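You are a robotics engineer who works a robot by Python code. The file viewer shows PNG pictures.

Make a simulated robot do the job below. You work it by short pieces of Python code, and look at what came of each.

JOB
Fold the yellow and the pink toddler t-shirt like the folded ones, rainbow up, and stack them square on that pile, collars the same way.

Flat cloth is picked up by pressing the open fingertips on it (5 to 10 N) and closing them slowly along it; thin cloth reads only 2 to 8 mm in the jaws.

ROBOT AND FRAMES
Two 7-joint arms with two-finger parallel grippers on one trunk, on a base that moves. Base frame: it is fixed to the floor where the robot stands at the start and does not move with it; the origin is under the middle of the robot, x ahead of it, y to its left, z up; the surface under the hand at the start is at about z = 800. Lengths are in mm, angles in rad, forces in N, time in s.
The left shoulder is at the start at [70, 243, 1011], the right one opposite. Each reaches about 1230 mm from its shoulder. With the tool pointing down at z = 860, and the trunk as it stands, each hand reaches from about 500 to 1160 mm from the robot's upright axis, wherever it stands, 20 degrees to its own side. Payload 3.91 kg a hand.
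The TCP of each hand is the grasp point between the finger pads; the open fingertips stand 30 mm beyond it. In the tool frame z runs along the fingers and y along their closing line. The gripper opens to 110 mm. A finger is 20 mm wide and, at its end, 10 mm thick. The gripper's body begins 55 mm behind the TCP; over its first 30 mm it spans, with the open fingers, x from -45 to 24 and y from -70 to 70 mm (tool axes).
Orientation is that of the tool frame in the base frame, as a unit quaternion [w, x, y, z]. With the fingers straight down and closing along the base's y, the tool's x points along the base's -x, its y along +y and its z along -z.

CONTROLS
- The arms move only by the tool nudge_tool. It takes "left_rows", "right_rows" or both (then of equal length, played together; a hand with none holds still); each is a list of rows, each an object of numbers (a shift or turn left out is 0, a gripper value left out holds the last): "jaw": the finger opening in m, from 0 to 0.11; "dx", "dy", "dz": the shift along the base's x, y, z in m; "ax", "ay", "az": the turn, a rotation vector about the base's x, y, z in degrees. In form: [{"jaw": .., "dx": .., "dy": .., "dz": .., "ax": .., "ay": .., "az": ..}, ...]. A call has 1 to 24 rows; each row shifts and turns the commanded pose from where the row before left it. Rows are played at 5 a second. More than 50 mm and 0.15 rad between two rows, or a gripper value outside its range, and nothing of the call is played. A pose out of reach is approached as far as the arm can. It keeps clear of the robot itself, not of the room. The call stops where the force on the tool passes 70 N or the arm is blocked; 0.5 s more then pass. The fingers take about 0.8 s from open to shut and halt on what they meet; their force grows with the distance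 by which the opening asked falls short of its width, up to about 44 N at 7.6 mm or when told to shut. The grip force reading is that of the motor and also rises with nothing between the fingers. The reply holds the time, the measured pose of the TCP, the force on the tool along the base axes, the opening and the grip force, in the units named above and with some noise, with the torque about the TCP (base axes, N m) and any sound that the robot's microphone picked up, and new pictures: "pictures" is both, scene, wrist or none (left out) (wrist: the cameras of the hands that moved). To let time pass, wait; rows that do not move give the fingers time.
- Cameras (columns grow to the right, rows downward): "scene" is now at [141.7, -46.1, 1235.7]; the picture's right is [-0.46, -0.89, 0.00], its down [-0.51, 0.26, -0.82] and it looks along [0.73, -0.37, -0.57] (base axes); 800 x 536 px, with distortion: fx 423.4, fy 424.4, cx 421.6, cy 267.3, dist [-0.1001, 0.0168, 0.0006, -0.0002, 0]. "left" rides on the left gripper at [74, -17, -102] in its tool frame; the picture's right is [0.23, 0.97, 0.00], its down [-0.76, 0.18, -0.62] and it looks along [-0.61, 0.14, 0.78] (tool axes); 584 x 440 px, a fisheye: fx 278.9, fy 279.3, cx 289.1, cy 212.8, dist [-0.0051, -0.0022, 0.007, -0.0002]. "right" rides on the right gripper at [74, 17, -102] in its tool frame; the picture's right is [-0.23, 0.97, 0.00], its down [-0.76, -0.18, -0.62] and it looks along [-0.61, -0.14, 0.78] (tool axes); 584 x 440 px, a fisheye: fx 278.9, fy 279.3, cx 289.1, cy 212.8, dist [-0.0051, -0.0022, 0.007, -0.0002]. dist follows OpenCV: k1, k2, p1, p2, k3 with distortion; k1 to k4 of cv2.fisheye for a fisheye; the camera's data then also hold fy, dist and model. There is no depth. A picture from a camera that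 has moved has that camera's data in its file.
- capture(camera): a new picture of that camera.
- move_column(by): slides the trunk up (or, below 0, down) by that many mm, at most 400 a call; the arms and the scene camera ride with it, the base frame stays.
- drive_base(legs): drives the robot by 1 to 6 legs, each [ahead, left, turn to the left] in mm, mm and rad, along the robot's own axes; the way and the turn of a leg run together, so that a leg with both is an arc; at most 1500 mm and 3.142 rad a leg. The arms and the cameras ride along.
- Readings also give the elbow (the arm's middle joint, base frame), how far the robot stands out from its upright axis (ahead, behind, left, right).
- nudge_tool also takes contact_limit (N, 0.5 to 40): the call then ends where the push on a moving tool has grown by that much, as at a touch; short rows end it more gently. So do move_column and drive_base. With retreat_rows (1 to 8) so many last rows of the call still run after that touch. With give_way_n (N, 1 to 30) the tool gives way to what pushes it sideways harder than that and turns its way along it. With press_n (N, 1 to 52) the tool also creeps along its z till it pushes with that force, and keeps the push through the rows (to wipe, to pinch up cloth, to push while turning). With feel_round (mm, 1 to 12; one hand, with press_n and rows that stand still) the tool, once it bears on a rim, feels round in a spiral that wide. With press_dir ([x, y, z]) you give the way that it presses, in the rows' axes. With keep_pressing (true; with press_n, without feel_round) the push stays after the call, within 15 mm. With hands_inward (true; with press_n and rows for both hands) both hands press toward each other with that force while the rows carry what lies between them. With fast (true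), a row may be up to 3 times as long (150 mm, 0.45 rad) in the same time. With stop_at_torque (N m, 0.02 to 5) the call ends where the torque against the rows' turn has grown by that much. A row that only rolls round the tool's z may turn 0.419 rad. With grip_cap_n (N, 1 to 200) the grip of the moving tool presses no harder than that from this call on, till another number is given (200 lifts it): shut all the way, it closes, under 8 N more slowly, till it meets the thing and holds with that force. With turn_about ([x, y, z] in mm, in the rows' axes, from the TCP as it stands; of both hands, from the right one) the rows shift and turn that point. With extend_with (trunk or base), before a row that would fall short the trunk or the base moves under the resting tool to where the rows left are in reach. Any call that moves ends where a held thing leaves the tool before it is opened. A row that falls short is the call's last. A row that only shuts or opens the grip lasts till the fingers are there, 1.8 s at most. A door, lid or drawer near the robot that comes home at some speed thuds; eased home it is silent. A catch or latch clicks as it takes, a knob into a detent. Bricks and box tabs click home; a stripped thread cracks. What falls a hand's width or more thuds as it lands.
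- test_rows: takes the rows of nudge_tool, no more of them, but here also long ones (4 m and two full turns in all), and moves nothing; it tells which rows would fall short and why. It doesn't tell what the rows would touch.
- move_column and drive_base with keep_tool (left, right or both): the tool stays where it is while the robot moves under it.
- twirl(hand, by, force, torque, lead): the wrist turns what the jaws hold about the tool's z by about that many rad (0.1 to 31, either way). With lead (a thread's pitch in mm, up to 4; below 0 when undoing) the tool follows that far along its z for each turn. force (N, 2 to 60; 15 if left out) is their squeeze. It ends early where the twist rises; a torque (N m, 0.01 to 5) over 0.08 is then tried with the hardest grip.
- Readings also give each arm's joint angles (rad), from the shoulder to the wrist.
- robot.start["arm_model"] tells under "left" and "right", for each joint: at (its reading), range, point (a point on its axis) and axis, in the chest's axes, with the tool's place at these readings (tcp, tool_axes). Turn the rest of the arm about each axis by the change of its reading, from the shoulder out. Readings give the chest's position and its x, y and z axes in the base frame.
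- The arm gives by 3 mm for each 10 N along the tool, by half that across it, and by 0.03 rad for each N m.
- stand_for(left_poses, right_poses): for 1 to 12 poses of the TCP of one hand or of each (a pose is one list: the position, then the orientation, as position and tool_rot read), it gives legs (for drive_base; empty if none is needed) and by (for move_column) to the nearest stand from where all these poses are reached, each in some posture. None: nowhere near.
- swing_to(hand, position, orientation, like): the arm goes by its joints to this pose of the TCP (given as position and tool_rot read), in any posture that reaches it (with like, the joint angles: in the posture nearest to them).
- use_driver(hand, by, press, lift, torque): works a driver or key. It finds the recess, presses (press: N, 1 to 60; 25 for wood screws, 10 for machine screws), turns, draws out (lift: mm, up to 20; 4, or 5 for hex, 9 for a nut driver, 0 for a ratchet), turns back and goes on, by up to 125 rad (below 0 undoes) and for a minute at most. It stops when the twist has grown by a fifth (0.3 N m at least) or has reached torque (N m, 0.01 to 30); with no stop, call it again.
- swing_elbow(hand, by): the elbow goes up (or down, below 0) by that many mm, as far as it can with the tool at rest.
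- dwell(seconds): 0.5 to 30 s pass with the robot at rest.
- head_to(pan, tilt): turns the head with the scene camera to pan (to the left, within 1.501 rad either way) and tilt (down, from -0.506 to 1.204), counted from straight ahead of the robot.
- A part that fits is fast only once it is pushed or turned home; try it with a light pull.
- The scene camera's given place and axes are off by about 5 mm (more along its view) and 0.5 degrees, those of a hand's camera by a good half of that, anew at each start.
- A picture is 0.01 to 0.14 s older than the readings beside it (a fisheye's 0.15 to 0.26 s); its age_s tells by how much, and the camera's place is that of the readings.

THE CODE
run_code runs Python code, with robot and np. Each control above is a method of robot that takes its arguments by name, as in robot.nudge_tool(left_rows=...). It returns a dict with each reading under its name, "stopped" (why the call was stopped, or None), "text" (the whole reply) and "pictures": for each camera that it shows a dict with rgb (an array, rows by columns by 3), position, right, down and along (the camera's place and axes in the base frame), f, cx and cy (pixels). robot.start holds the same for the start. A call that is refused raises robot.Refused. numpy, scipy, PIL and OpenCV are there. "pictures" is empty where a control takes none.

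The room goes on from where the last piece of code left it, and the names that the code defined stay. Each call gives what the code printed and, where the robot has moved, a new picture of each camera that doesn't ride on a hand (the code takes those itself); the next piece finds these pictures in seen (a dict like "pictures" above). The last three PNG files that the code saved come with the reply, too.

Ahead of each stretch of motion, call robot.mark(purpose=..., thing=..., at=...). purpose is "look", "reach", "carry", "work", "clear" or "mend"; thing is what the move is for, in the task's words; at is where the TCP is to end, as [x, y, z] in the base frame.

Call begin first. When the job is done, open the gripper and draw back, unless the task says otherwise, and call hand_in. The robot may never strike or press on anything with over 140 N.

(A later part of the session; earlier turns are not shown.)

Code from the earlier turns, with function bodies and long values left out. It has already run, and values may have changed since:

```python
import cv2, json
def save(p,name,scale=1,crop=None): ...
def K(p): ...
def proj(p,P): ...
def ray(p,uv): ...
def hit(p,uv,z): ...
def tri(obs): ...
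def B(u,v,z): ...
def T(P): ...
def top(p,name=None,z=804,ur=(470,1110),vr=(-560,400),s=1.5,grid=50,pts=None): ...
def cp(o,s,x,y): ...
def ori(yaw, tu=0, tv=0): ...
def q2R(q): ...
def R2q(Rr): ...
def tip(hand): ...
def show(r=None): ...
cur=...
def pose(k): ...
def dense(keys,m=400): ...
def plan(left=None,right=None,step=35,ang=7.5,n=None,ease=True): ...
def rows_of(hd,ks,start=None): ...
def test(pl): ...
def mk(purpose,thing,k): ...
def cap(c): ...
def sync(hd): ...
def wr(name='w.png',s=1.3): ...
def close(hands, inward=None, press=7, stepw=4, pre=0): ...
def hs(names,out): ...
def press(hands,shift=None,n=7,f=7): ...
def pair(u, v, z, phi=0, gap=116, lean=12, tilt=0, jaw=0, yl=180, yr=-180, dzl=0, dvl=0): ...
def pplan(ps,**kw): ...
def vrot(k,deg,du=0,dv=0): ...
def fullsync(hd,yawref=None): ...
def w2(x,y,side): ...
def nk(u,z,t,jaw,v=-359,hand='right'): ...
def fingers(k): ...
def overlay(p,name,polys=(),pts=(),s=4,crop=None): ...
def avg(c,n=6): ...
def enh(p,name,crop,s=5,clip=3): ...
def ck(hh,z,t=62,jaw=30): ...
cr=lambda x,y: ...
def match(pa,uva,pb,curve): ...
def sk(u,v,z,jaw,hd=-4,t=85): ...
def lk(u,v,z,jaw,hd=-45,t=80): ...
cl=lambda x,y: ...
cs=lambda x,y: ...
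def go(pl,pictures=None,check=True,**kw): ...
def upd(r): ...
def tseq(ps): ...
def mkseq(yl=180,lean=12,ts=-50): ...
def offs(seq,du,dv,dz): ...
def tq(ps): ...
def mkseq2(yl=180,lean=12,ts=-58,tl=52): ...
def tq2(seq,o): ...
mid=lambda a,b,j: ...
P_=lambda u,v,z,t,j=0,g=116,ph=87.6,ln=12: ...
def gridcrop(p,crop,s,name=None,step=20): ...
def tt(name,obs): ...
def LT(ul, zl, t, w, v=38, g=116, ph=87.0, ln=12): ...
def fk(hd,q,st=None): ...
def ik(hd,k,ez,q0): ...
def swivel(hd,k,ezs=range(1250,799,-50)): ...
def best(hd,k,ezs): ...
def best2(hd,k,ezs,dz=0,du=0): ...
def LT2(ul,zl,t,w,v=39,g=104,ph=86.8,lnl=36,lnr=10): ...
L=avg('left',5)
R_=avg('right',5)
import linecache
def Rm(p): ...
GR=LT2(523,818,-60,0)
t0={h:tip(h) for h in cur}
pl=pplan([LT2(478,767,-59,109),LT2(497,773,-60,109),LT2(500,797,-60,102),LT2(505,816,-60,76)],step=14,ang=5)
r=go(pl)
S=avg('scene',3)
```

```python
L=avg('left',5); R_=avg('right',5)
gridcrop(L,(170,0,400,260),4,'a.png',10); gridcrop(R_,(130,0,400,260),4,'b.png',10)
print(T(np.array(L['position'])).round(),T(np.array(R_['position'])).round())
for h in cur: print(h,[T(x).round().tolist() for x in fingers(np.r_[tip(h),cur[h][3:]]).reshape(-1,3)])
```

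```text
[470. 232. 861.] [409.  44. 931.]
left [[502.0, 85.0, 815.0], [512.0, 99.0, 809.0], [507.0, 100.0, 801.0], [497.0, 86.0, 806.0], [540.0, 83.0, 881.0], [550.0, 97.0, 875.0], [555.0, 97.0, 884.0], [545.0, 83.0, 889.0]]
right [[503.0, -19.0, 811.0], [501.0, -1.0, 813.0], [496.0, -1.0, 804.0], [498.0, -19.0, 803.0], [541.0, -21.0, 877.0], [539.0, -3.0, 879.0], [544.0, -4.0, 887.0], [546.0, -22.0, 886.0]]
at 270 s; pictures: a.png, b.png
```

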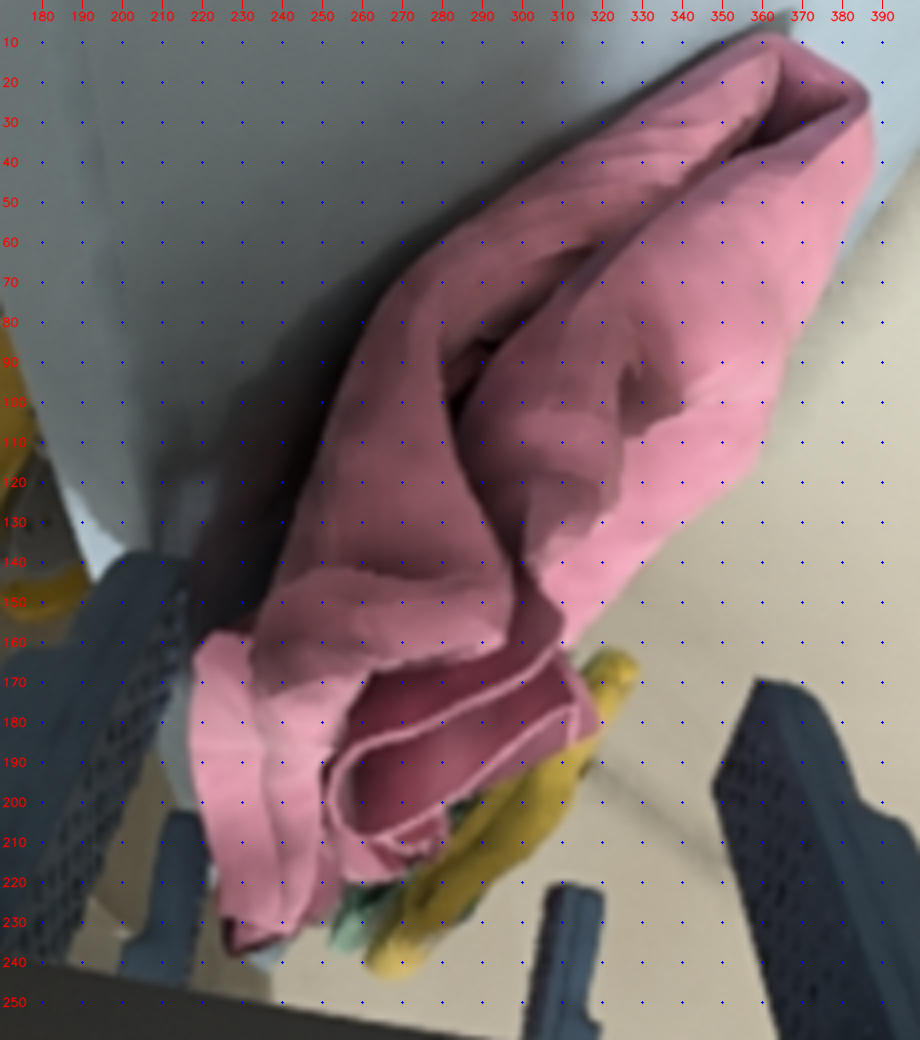

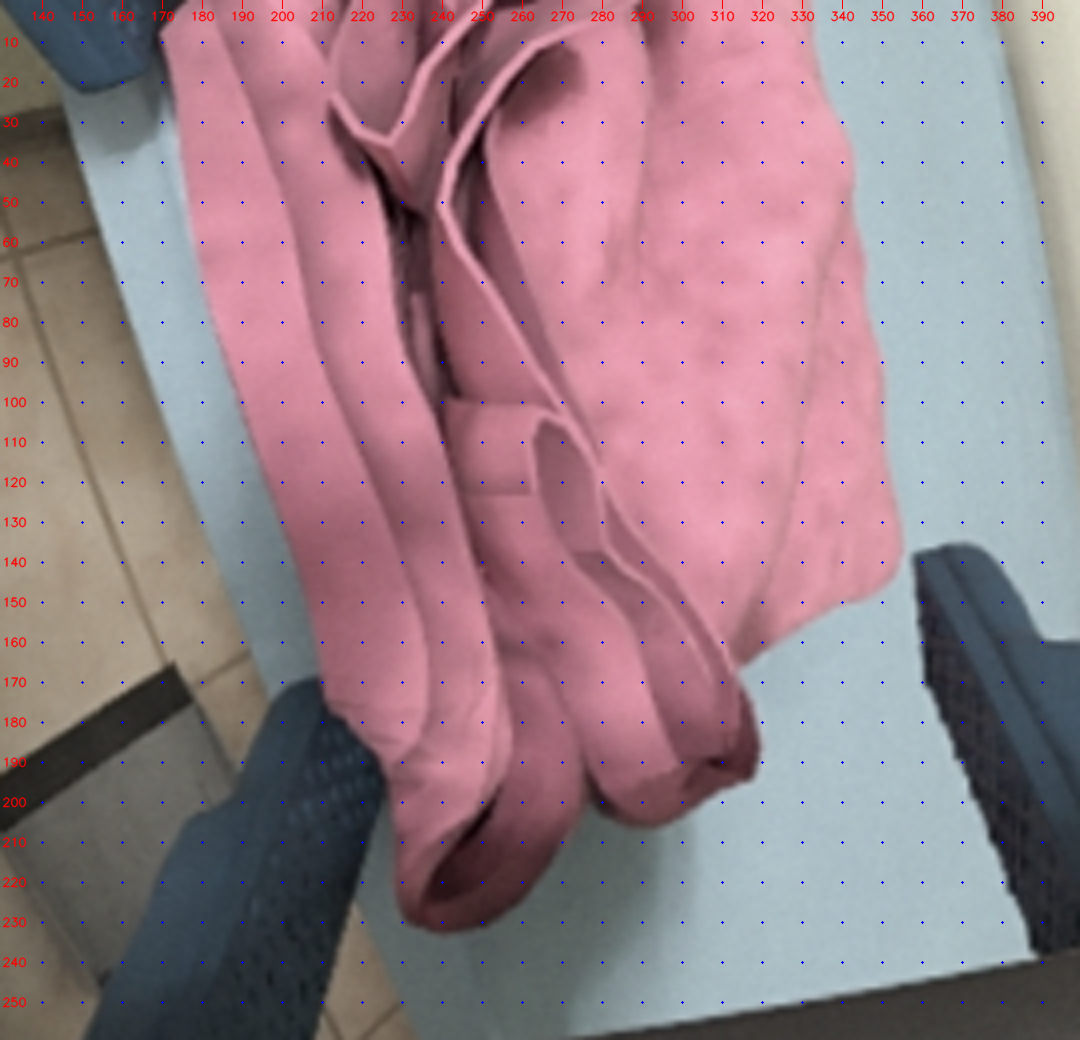

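```python
tt('left peak',[(L,(221,158)),(R_,(170,8))])
tt('right peak',[(L,(225,229)),(R_,(211,176))])
tt('right shoulder',[(L,(228,238)),(R_,(237,231))])
tt('right shoulder b',[(L,(245,232)),(R_,(255,195))])
tt('hem right corner',[(L,(280,212)),(R_,(318,193))])
tt('left flap',[(L,(260,208)),(R_,(226,35))])
tt('left flap b',[(L,(252,197)),(R_,(212,23))])
for h in cur:
    f=fingers(np.r_[tip(h),cur[h][3:]]); 
overlay(L,'a.png',polys=[q for h in cur for q in fingers(np.r_[tip(h),cur[h][3:]])],s=3,crop=(170,100,400,260))
overlay(R_,'b.png',polys=[q for h in cur for q in fingers(np.r_[tip(h),cur[h][3:]])],s=3,crop=(130,0,400,260))
```

```text
left peak [506.2  93.  812.9] [[-0.1, 0.0], [0.1, -0.0]]
right peak [484.9   3.8 826.6] [[0.5, -0.1], [-0.8, 0.3]]
right shoulder [483.  -27.3 830.1] [[1.4, -0.3], [-2.4, 0.9]]
right shoulder b [495.5 -12.6 839.6] [[0.7, -0.1], [-1.2, 0.5]]
hem right corner [534.4 -33.4 851.2] [[0.4, 0.0], [-0.6, 0.2]]
left flap [505.1  64.1 844.1] [[1.1, -0.0], [-1.4, 0.5]]
left flap b [505.6  72.7 837.3] [[1.6, -0.1], [-1.9, 0.7]]
at 270 s; pictures: a.png, b.png
```

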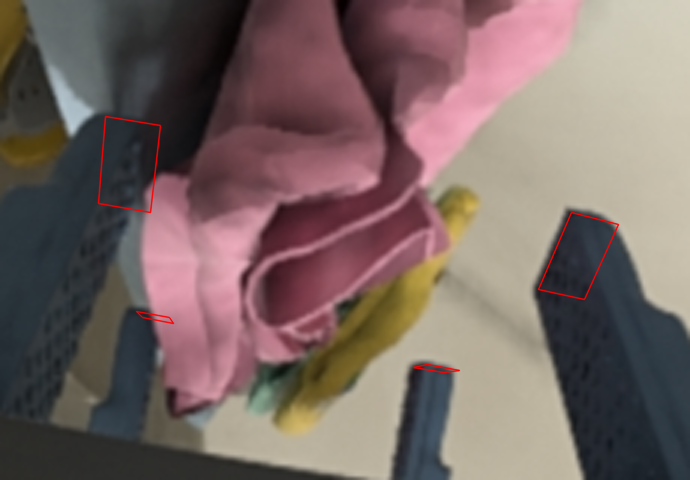

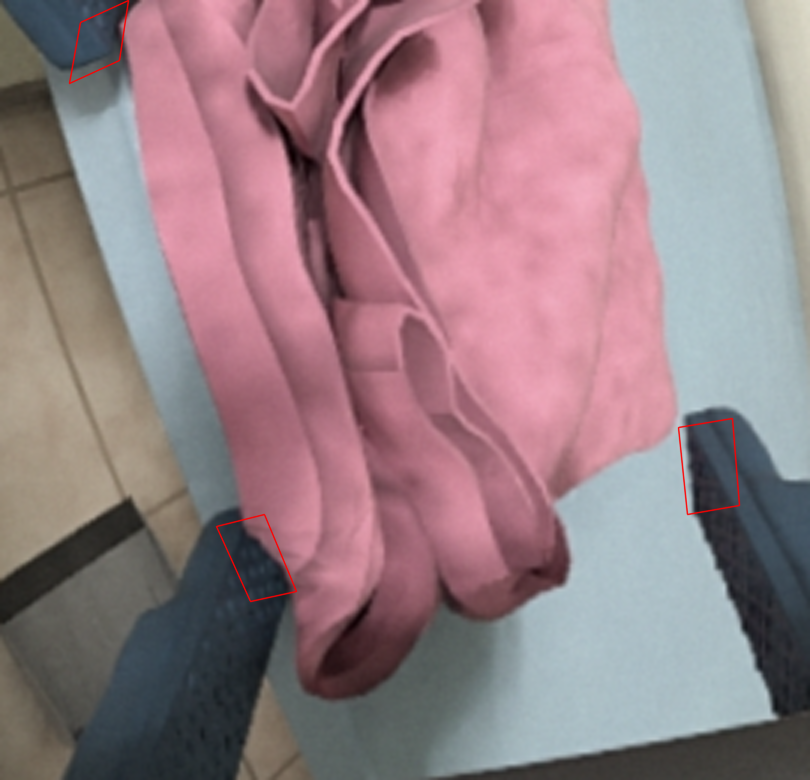

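```python
KLf=lambda ul,zl,t,w,v=78,ln=36: LT(ul-2.9,zl,t,w,v-52,104,86.8,ln)[0]
KRt=lambda ul,zl,t,w,v=-13,ln=10: LT(ul+2.9,zl,t,w,v+52,104,86.8,ln)[1]
print(np.round(cur['left'],1),np.round(KLf(508,816,-60,76,91),1)); print(np.round(cur['right'],1),np.round(KRt(502,816,-60,76),1))
kl=[KLf(490,812,-60,85,90),KLf(478,795,-61,104,85),KLf(480,772,-63,109,79)]
kr=[KRt(494,821,-60,76),KRt(490,827,-60,76),KRt(489,830,-60,76)]
pl=plan(left=kl,right=kr,step=12,ang=5); test(pl)
print(best2('left',kl[-1],(-130,-160,-190,-220)))
mk('mend','pink t-shirt, get the left finger under the collar',kl[-1])
r=go(pl); show(r)
L=avg('left',4); R_=avg('right',4)
gridcrop(L,(170,0,400,260),4,'a.png',10); gridcrop(R_,(130,0,400,260),4,'b.png',10);
```

```text
[526.9  90.9 848.9 245.6  48.2 -45.3  76. ] [527.   90.9 848.9 245.6  48.2 -45.3  76. ]
[521.1 -12.9 848.9 -87.4  59.9   8.7  76. ] [521.  -12.9 848.9 -87.4  59.9   8.7  76. ]
6 rows; every row is in reach
-130:-0.33(j5) -160:-0.13(j5) -190:0.05(j5) -220:0.07(j4)
stopped: None 
left tip [503.   78.5 816.8] F [-0.4 -0.7  2.8] w 106.3 g 0.1 elbow [  53.  604. 1012.] j [ 0.51  1.46 -0.95  2.45 -2.86  0.3   2.82]
right tip [507.  -11.8 858.7] F [ 1.   0.2 -1.1] w 76.6 g 0.0 elbow [ 522. -443. 1186.] j [ 1.8   0.11 -1.99  2.28 -2.59  1.69  0.69]
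t 271.8 chest [-123.8, -134.3, 1078.1]
at 272 s; pictures: scene, a.png, b.png
```

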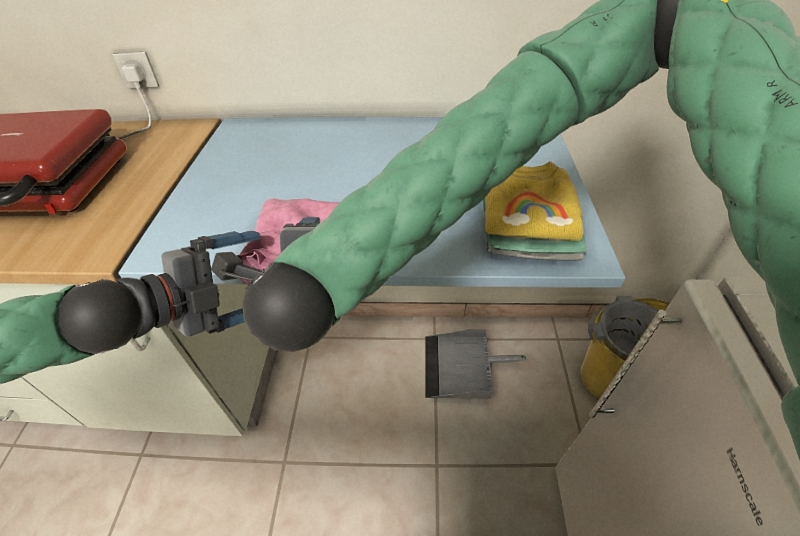

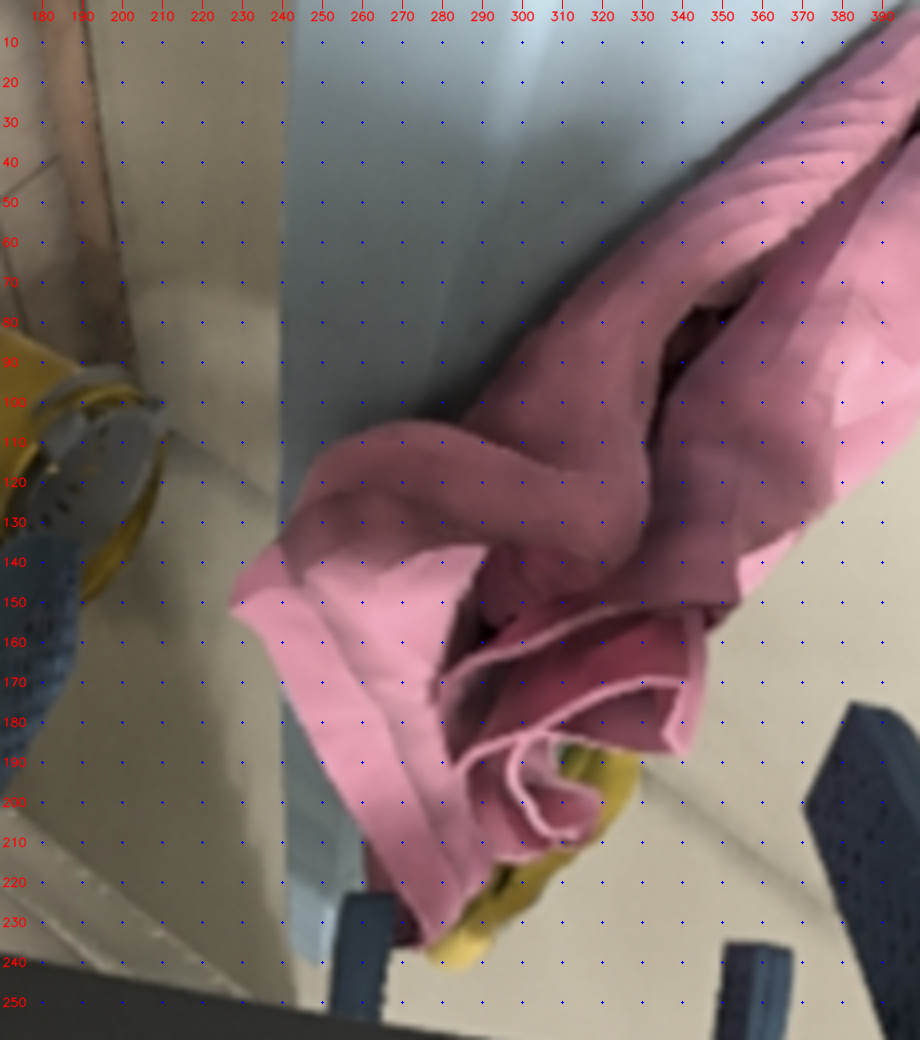

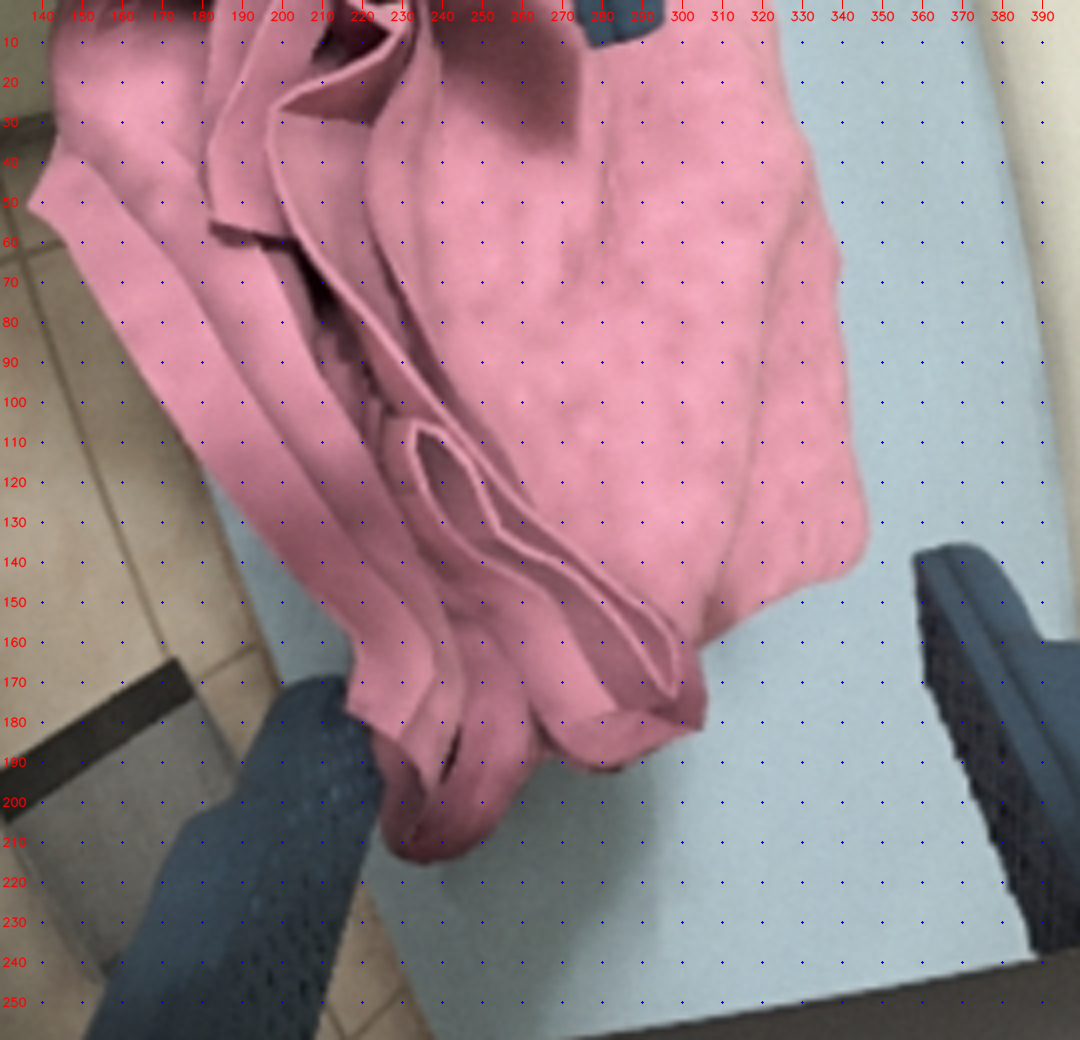

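```python
tt('left peak',[(L,(227,151)),(R_,(136.5,51))])
tt('right peak',[(L,(276,236)),(R_,(216,176.5))])
tt('hem right corner',[(L,(319,200)),(R_,(305,181))])
tt('left flap',[(L,(284,192)),(R_,(183,55))])
tt('left hem outer',[(L,(341,187)),(R_,(229,8))])
for h in cur: print(h,[T(x).round().tolist() for x in fingers(np.r_[tip(h),cur[h][3:]]).reshape(-1,3)])
print('table edge', [T(hit(L,q,801)).round() for q in ((290,40),(282,80))])
```

```text
left peak [490.   83.1 785.3] [[1.3, -0.5], [-1.1, 0.6]]
right peak [481.5  -1.6 833.1] [[-1.2, 0.4], [1.6, -0.9]]
hem right corner [540.5 -35.8 846.5] [[-1.2, 0.2], [1.4, -0.9]]
left flap [495.4  65.4 821.6] [[0.6, -0.2], [-0.6, 0.4]]
left hem outer [512.6  81.5 846.2] [[2.1, -0.1], [-1.8, 1.3]]
left [[473.0, 73.0, 771.0], [483.0, 87.0, 766.0], [479.0, 87.0, 757.0], [469.0, 73.0, 762.0], [523.0, 70.0, 868.0], [533.0, 84.0, 863.0], [537.0, 84.0, 872.0], [527.0, 70.0, 877.0]]
right [[489.0, -20.0, 825.0], [487.0, -2.0, 827.0], [482.0, -2.0, 818.0], [484.0, -19.0, 816.0], [527.0, -22.0, 891.0], [525.0, -4.0, 892.0], [530.0, -4.0, 901.0], [532.0, -22.0, 899.0]]
table edge [array([504., 162., 801.]), array([504., 141., 801.])]
at 272 s; pictures: none, as the robot has not moved
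```

```python
kl=[KLf(498,769,-63,109,77),KLf(508,775,-63,109,76),KLf(501,788,-63,104,76),KLf(497,803,-62,92,76),KLf(500,822,-61,80,76)]
kr=[KRt(493,829,-61,76),KRt(497,828,-61,76),KRt(501,827,-62,76),KRt(505,826,-62,76),KRt(509,825,-62,76)]
pl=plan(left=kl,right=kr,step=8,ang=5); test(pl)
print(best2('left',kl[1],(-160,-190,-220,-260)))
r=go(pl); show(r)
L=avg('left',4); R_=avg('right',4)
gridcrop(L,(170,0,400,260),4,'a.png',10); gridcrop(R_,(130,0,400,260),4,'b.png',10);
```

```text
10 rows; every row is in reach
-160:-0.08(j5) -190:0.10(j5) -220:0.12(j4) -260:0.12(j4)
stopped: None 
left tip [517.9  75.7 853.1] F [-0.5 -0.8  2.5] w 79.8 g 0.1 elbow [  58.  603. 1005.] j [ 0.48  1.44 -0.78  2.46 -2.49  0.37  2.55]
right tip [525.9 -12.3 854.4] F [ 1.   0.1 -1. ] w 76.6 g 0.0 elbow [ 522. -446. 1185.] j [ 1.8   0.12 -2.01  2.26 -2.64  1.68  0.69]
t 274.2 chest [-123.7, -134.4, 1078.0]
at 275 s; pictures: scene, a.png, b.png
```

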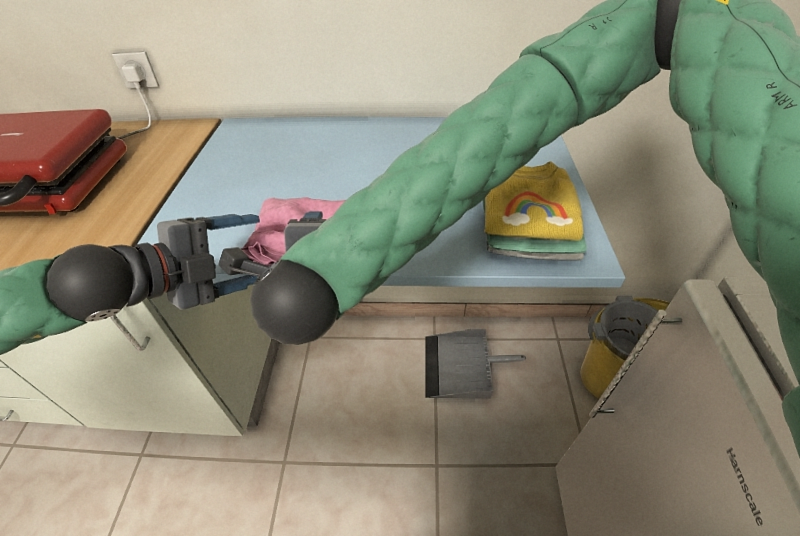

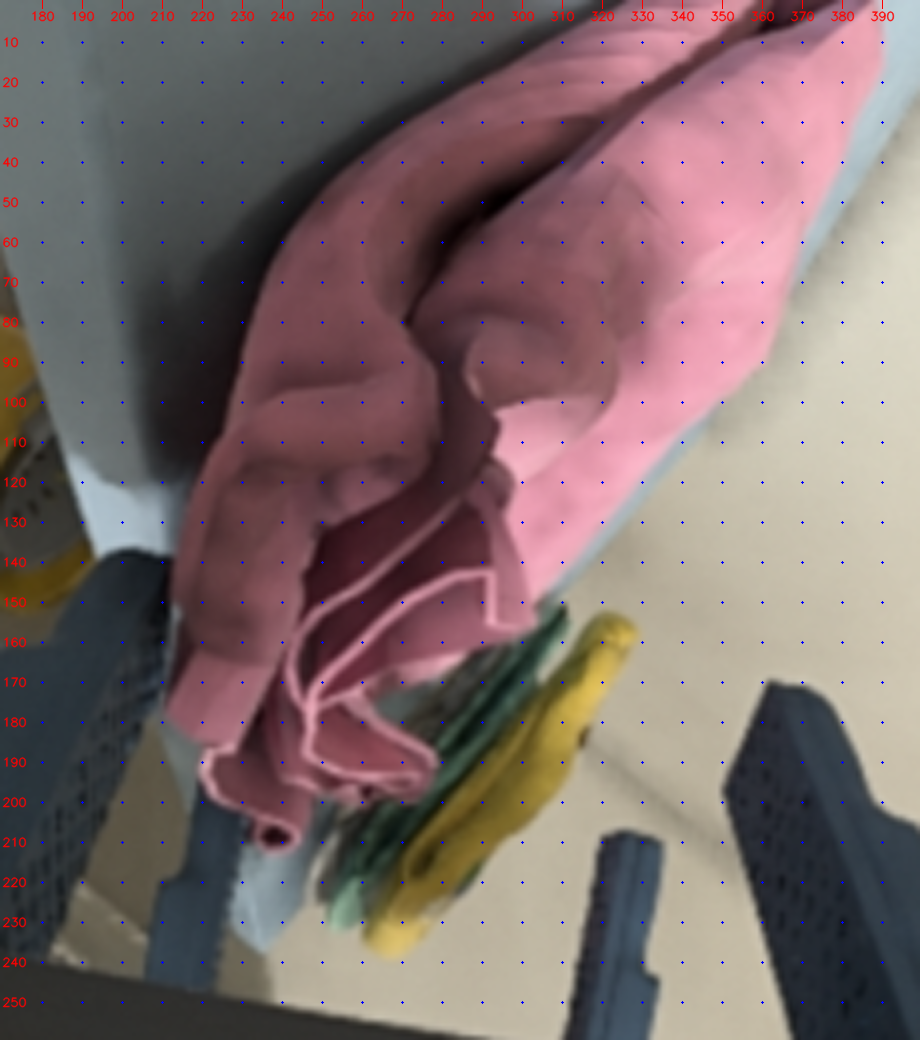

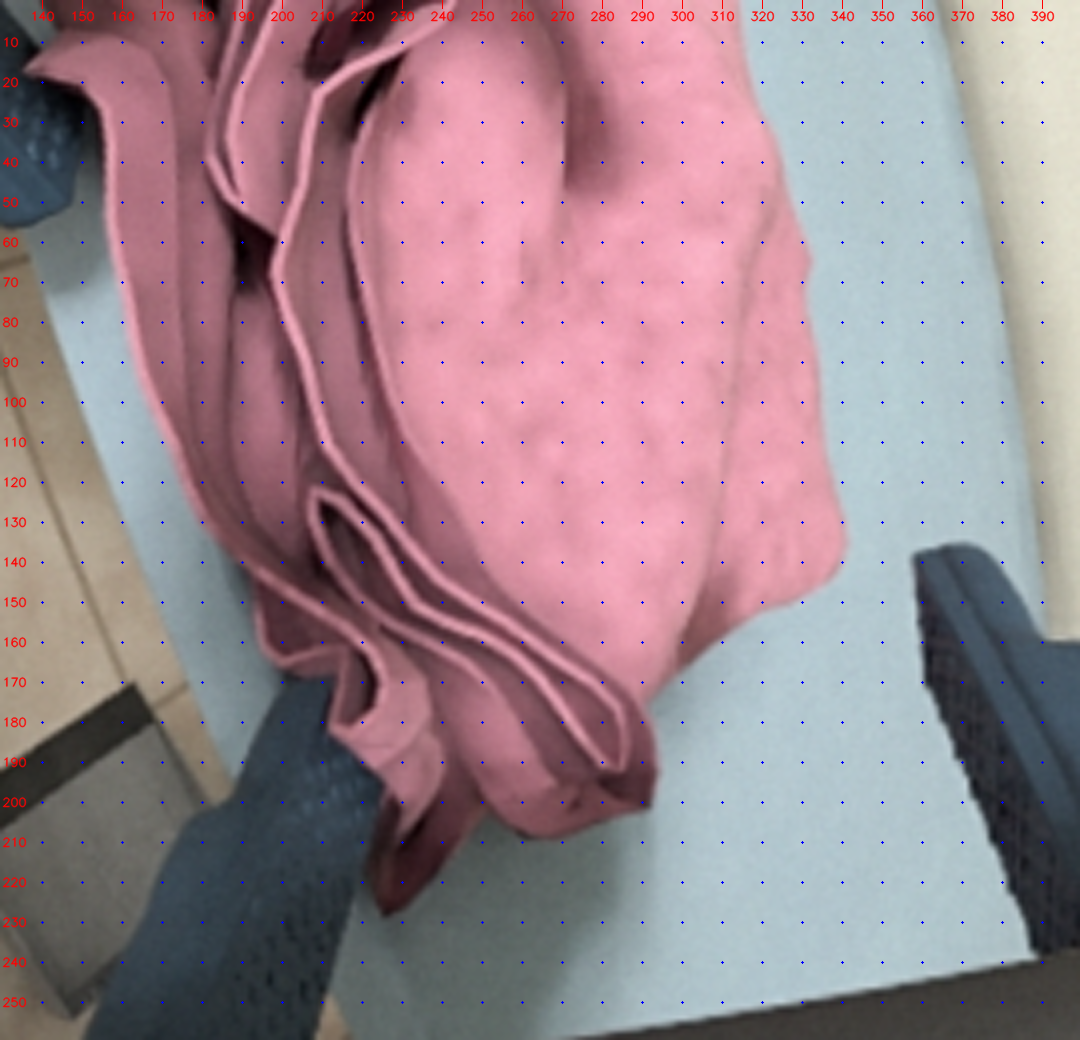

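```python
tt('left peak',[(L,(211,178)),(R_,(135,17))])
tt('right peak',[(L,(231,207)),(R_,(212,181))])
tt('right shoulder',[(L,(238,212)),(R_,(226,228))])
tt('hem right corner',[(L,(277,193)),(R_,(292,200))])
tt('left flap',[(L,(246,188)),(R_,(190,52))])
tt('right fold',[(L,(357,93)),(R_,(340,140))])
for h in cur: print(h,[T(x).round().tolist() for x in fingers(np.r_[tip(h),cur[h][3:]]).reshape(-1,3)])
print([T(hit(R_,q,808)).round() for q in ((196,163),(193,148),(213,165))])
save(L,'a.png',2); save(R_,'b.png',2)
```

```text
left peak [485.7  87.5 827.6] [[1.0, -0.3], [-1.1, 0.4]]
right peak [494.3  -1.9 828.5] [[1.7, -0.4], [-2.4, 1.0]]
right shoulder [495.5 -30.1 828.7] [[-2.9, 0.8], [4.4, -2.1]]
hem right corner [535.5 -37.  845.5] [[-0.8, 0.0], [1.2, -0.5]]
left flap [499.1  61.3 839.7] [[1.9, -0.3], [-2.3, 1.0]]
right fold [695.5 -48.8 830.1] [[-11.2, -0.5], [10.4, -6.4]]
left [[493.0, 70.0, 821.0], [504.0, 84.0, 816.0], [499.0, 84.0, 807.0], [489.0, 70.0, 812.0], [532.0, 68.0, 891.0], [542.0, 82.0, 886.0], [547.0, 81.0, 894.0], [537.0, 67.0, 899.0]]
right [[509.0, -20.0, 820.0], [507.0, -2.0, 822.0], [503.0, -2.0, 813.0], [504.0, -20.0, 811.0], [545.0, -22.0, 887.0], [543.0, -4.0, 889.0], [548.0, -5.0, 898.0], [549.0, -23.0, 896.0]]
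[array([506.,   4., 808.]), array([508.,  13., 808.]), array([517.,  -3., 808.])]
at 275 s; pictures: a.png, b.png
```

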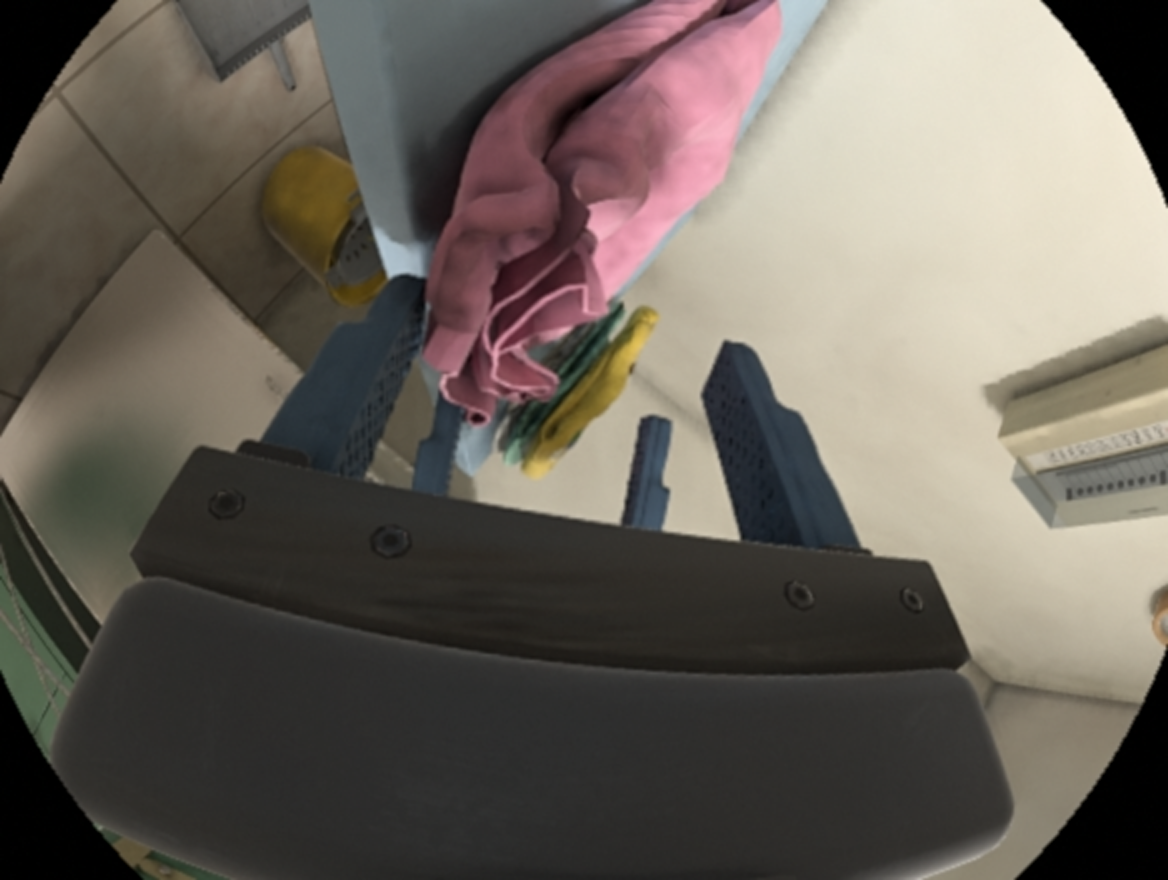

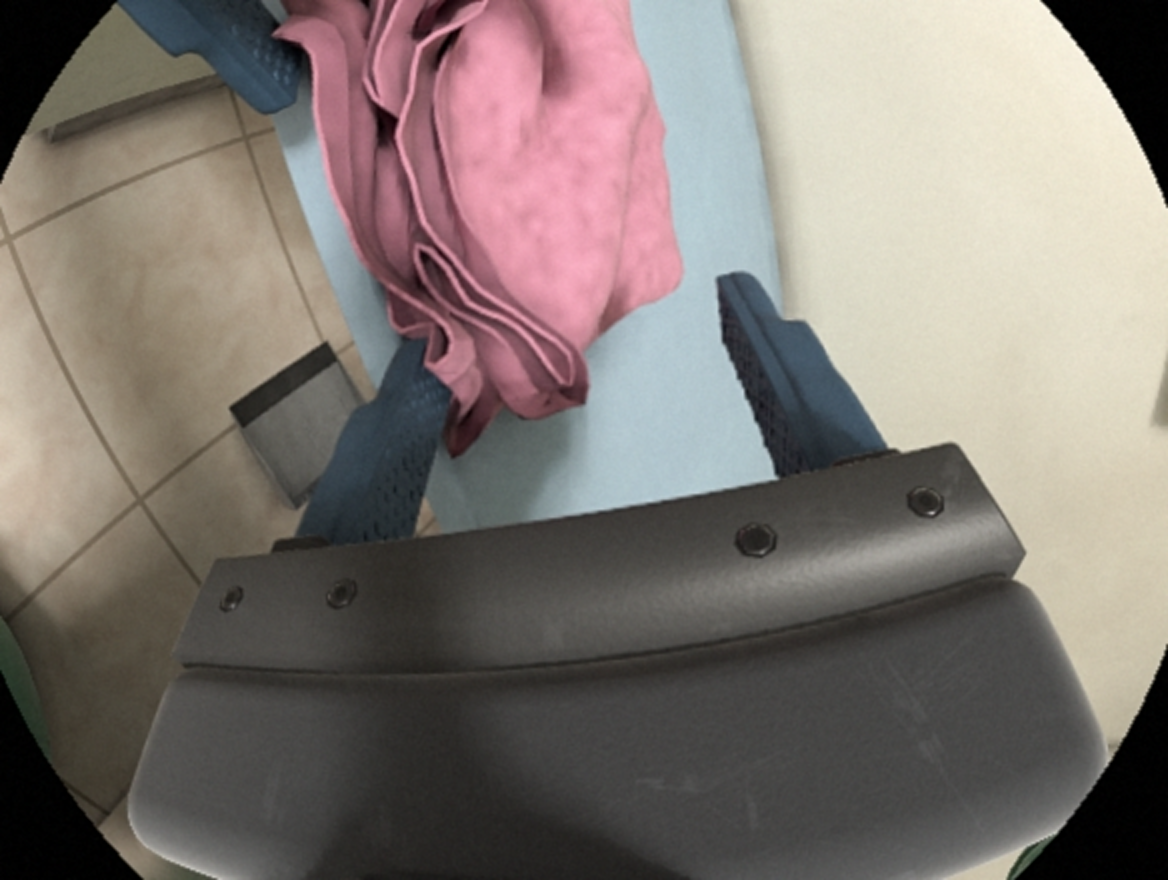

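```python
S0=robot.start['pictures']['scene']
top(S0,'a.png',z=838,ur=(500,790),vr=(-480,-230),s=3,grid=20)
c=proj(S0,B(640,-357,830)); print(c)
save(S0,'b.png',5,crop=(int(c[0]-95),int(c[1]-75),int(c[0]+95),int(c[1]+85)))
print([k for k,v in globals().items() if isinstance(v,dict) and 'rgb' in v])
for z in (830,835,840,845): print(z,T(hit(R_,(265,160),z)).round(),T(hit(R_,(250,160),z)).round(),T(hit(R_,(208,122),z)).round())
print(T(hit(R_,(340,140),832)).round())
```

```text
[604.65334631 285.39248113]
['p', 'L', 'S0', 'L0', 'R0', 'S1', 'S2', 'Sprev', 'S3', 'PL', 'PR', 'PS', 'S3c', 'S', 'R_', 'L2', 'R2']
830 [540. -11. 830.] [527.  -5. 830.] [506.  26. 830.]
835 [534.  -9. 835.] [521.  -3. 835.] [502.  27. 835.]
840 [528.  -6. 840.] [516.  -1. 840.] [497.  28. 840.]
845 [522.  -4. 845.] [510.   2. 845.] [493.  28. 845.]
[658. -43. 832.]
at 275 s; pictures: a.png, b.png
```

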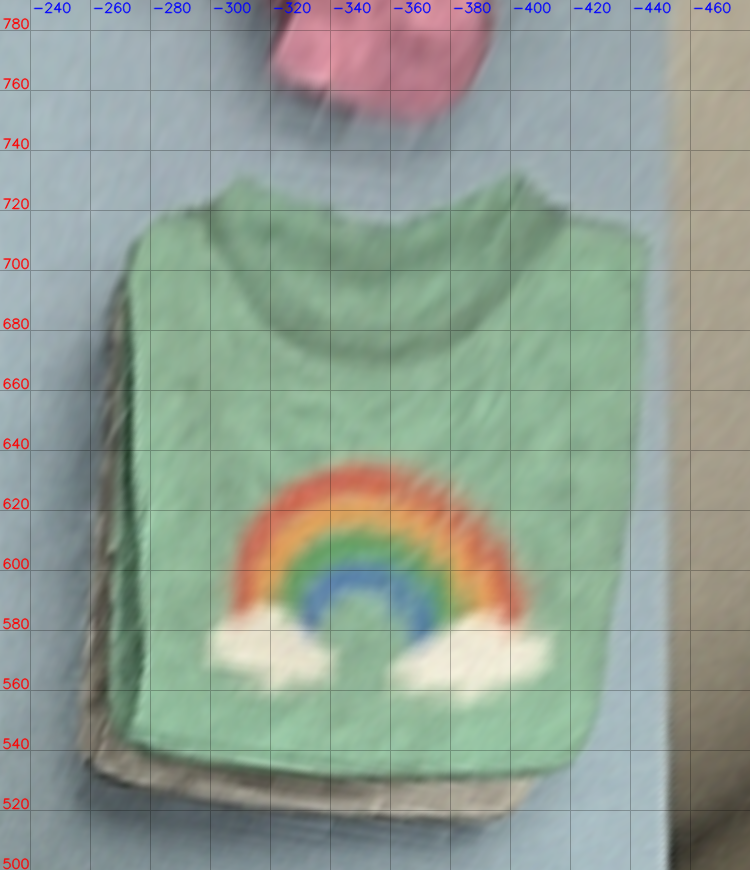

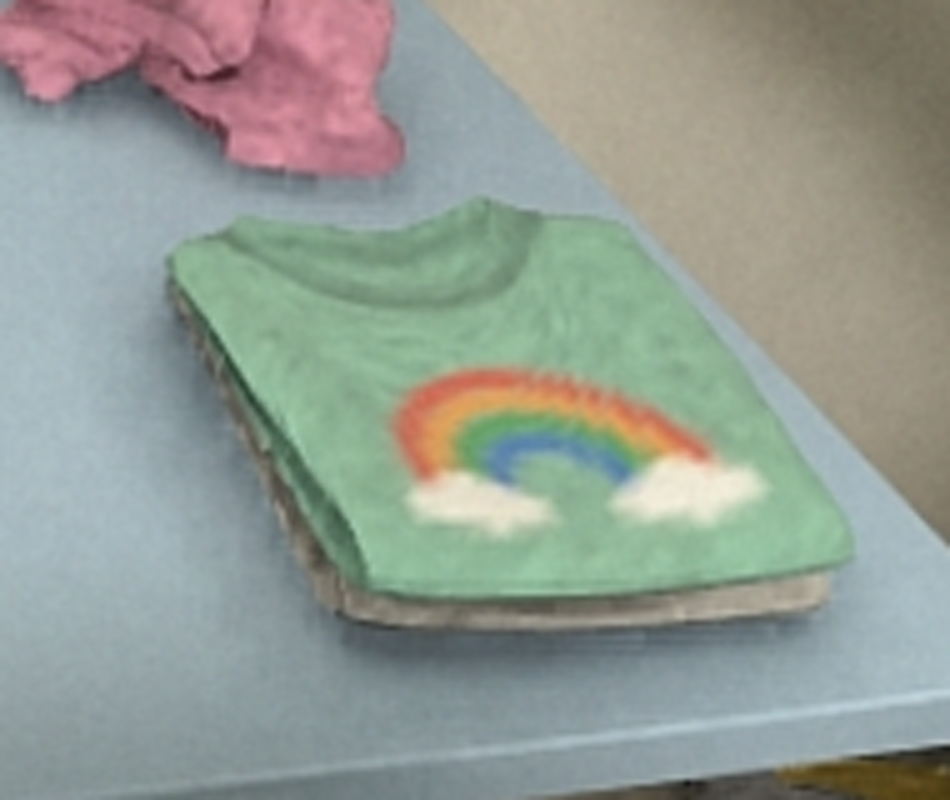

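```python
kl=[KLf(507,821,-58,68,84),KLf(513,819,-56,50,89),KLf(513,819,-56,24,89),KLf(513,820,-56,0,89)]
kr=[KRt(512,822,-57,62,-15),KRt(516,819,-53,44,-18),KRt(516,819,-53,21,-18),KRt(516,820,-53,0,-18)]
pl=plan(left=kl,right=kr,n=11,ease=False)
for h in pl: print(pl[h].round(1)[:,[0,1,2,6]].tolist())
PP=lambda u,v,z,t,j=0,ph=87.3,g=107:[pair(u,v,z,ph,g,36,t,j)[0],pair(u,v,z,ph,g,10,t,j)[1]]
fut=[[kl[-1],kr[-1]],PP(530,35,870,-45),PP(590,33,940,-25),PP(650,30,975,-8)]
fut+=offs([PP(650,30,1095,-8),PP(600,-160,1075,0),PP(550,-354,1045,8),PP(650,-358,990,28),PP(720,-361,895,52),PP(765,-361,915,52,24)],0,0,-120)
print(tq(fut))
mk('reach','pink t-shirt, collar end',kl[-1])
r=go({h:np.vstack([pl[h],pl[h][-1]]) for h in pl}); show(r)
L=avg('left',4); R_=avg('right',4)
gridcrop(L,(170,0,420,260),4,'a.png',10); gridcrop(R_,(130,0,420,260),4,'b.png',10);
```

```text
[[521.1, 78.2, 855.5, 77.6], [522.8, 80.3, 853.8, 74.7], [524.2, 82.4, 851.7, 71.3], [525.2, 84.2, 849.4, 67.2], [525.9, 85.9, 847.0, 63.2], [526.5, 87.6, 844.4, 58.7], [527.0, 88.9, 839.8, 50.1], [524.3, 88.9, 834.4, 37.8], [520.3, 88.9, 829.8, 26.1], [516.7, 88.9, 824.8, 13.3], [513.0, 88.9, 820.0, 0.0]]
[[527.5, -13.3, 856.1, 73.0], [528.1, -13.8, 853.4, 69.5], [528.6, -14.4, 850.5, 65.6], [528.9, -15.1, 847.4, 61.2], [529.1, -15.9, 844.5, 57.0], [529.2, -17.0, 841.4, 52.4], [529.2, -17.9, 836.6, 44.1], [526.7, -17.9, 831.8, 33.0], [522.9, -17.9, 828.1, 22.9], [519.5, -17.9, 824.0, 11.6], [516.0, -17.9, 820.0, 0.0]]
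every row is in reach
stopped: None 
left tip [511.6  89.1 815.9] F [-0.4 -0.4  2.6] w 2.8 g 31.4 elbow [  52.  604. 1010.] j [ 0.46  1.46 -0.83  2.43 -2.4   0.35  2.48]
right tip [515.1 -16.3 815.7] F [1.5 0.  0. ] w 6.4 g 14.9 elbow [ 525. -461. 1159.] j [ 1.75  0.15 -2.    2.25 -2.55  1.59  0.68]
t 279.8 chest [-123.6, -134.4, 1078.3]
at 280 s; pictures: scene, a.png, b.png
```

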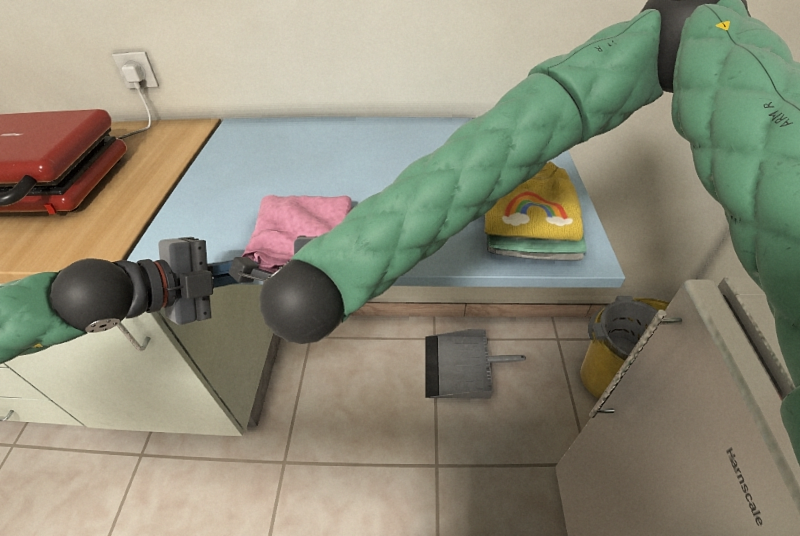

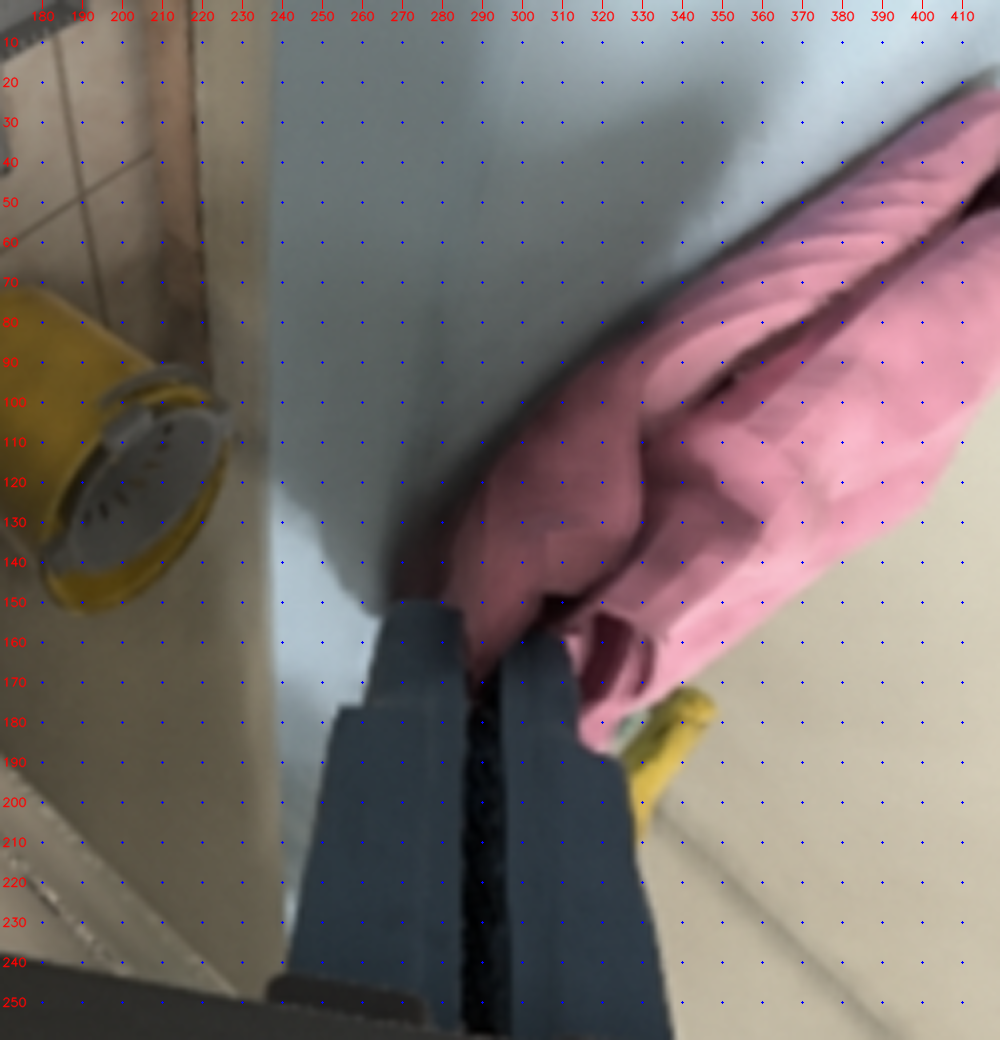

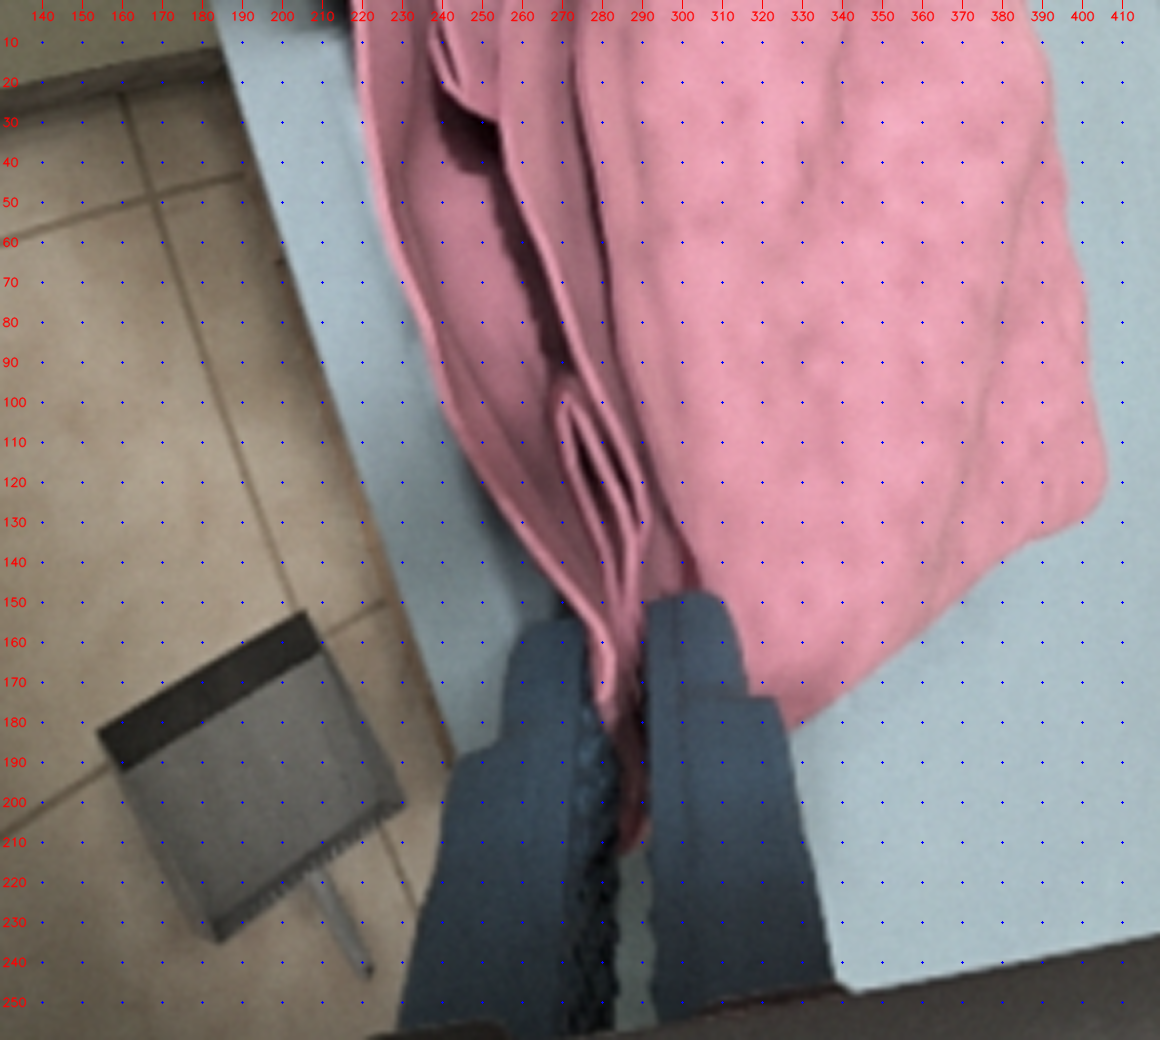

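```python
S=avg('scene',5)
gridcrop(S,(205,185,365,295),7,'c.png',10)
a=cv2.resize(L['rgb'][110:210,250:380],None,fx=8,fy=8,interpolation=cv2.INTER_CUBIC); a=np.clip(255*(a/255.)**.7,0,255).astype(np.uint8); save(a,'a.png')
save(np.hstack([L['rgb'],R_['rgb']]),'w.png',1.4)
tt('left fold corner',[(S,(263,197)),(L,(436,45))])
print(T(hit(R_,(405,120),832)).round(),T(hit(S,(351,198),832)).round(),T(hit(S,(263,197),830)).round())
```

```text
left fold corner [669.2 113.5 830.5] [[1.8, 2.4], [6.2, 0.6]]
[673. -36. 832.] [670. -43. 832.] [677. 119. 830.]
at 283 s; pictures: c.png, a.png, w.png
```

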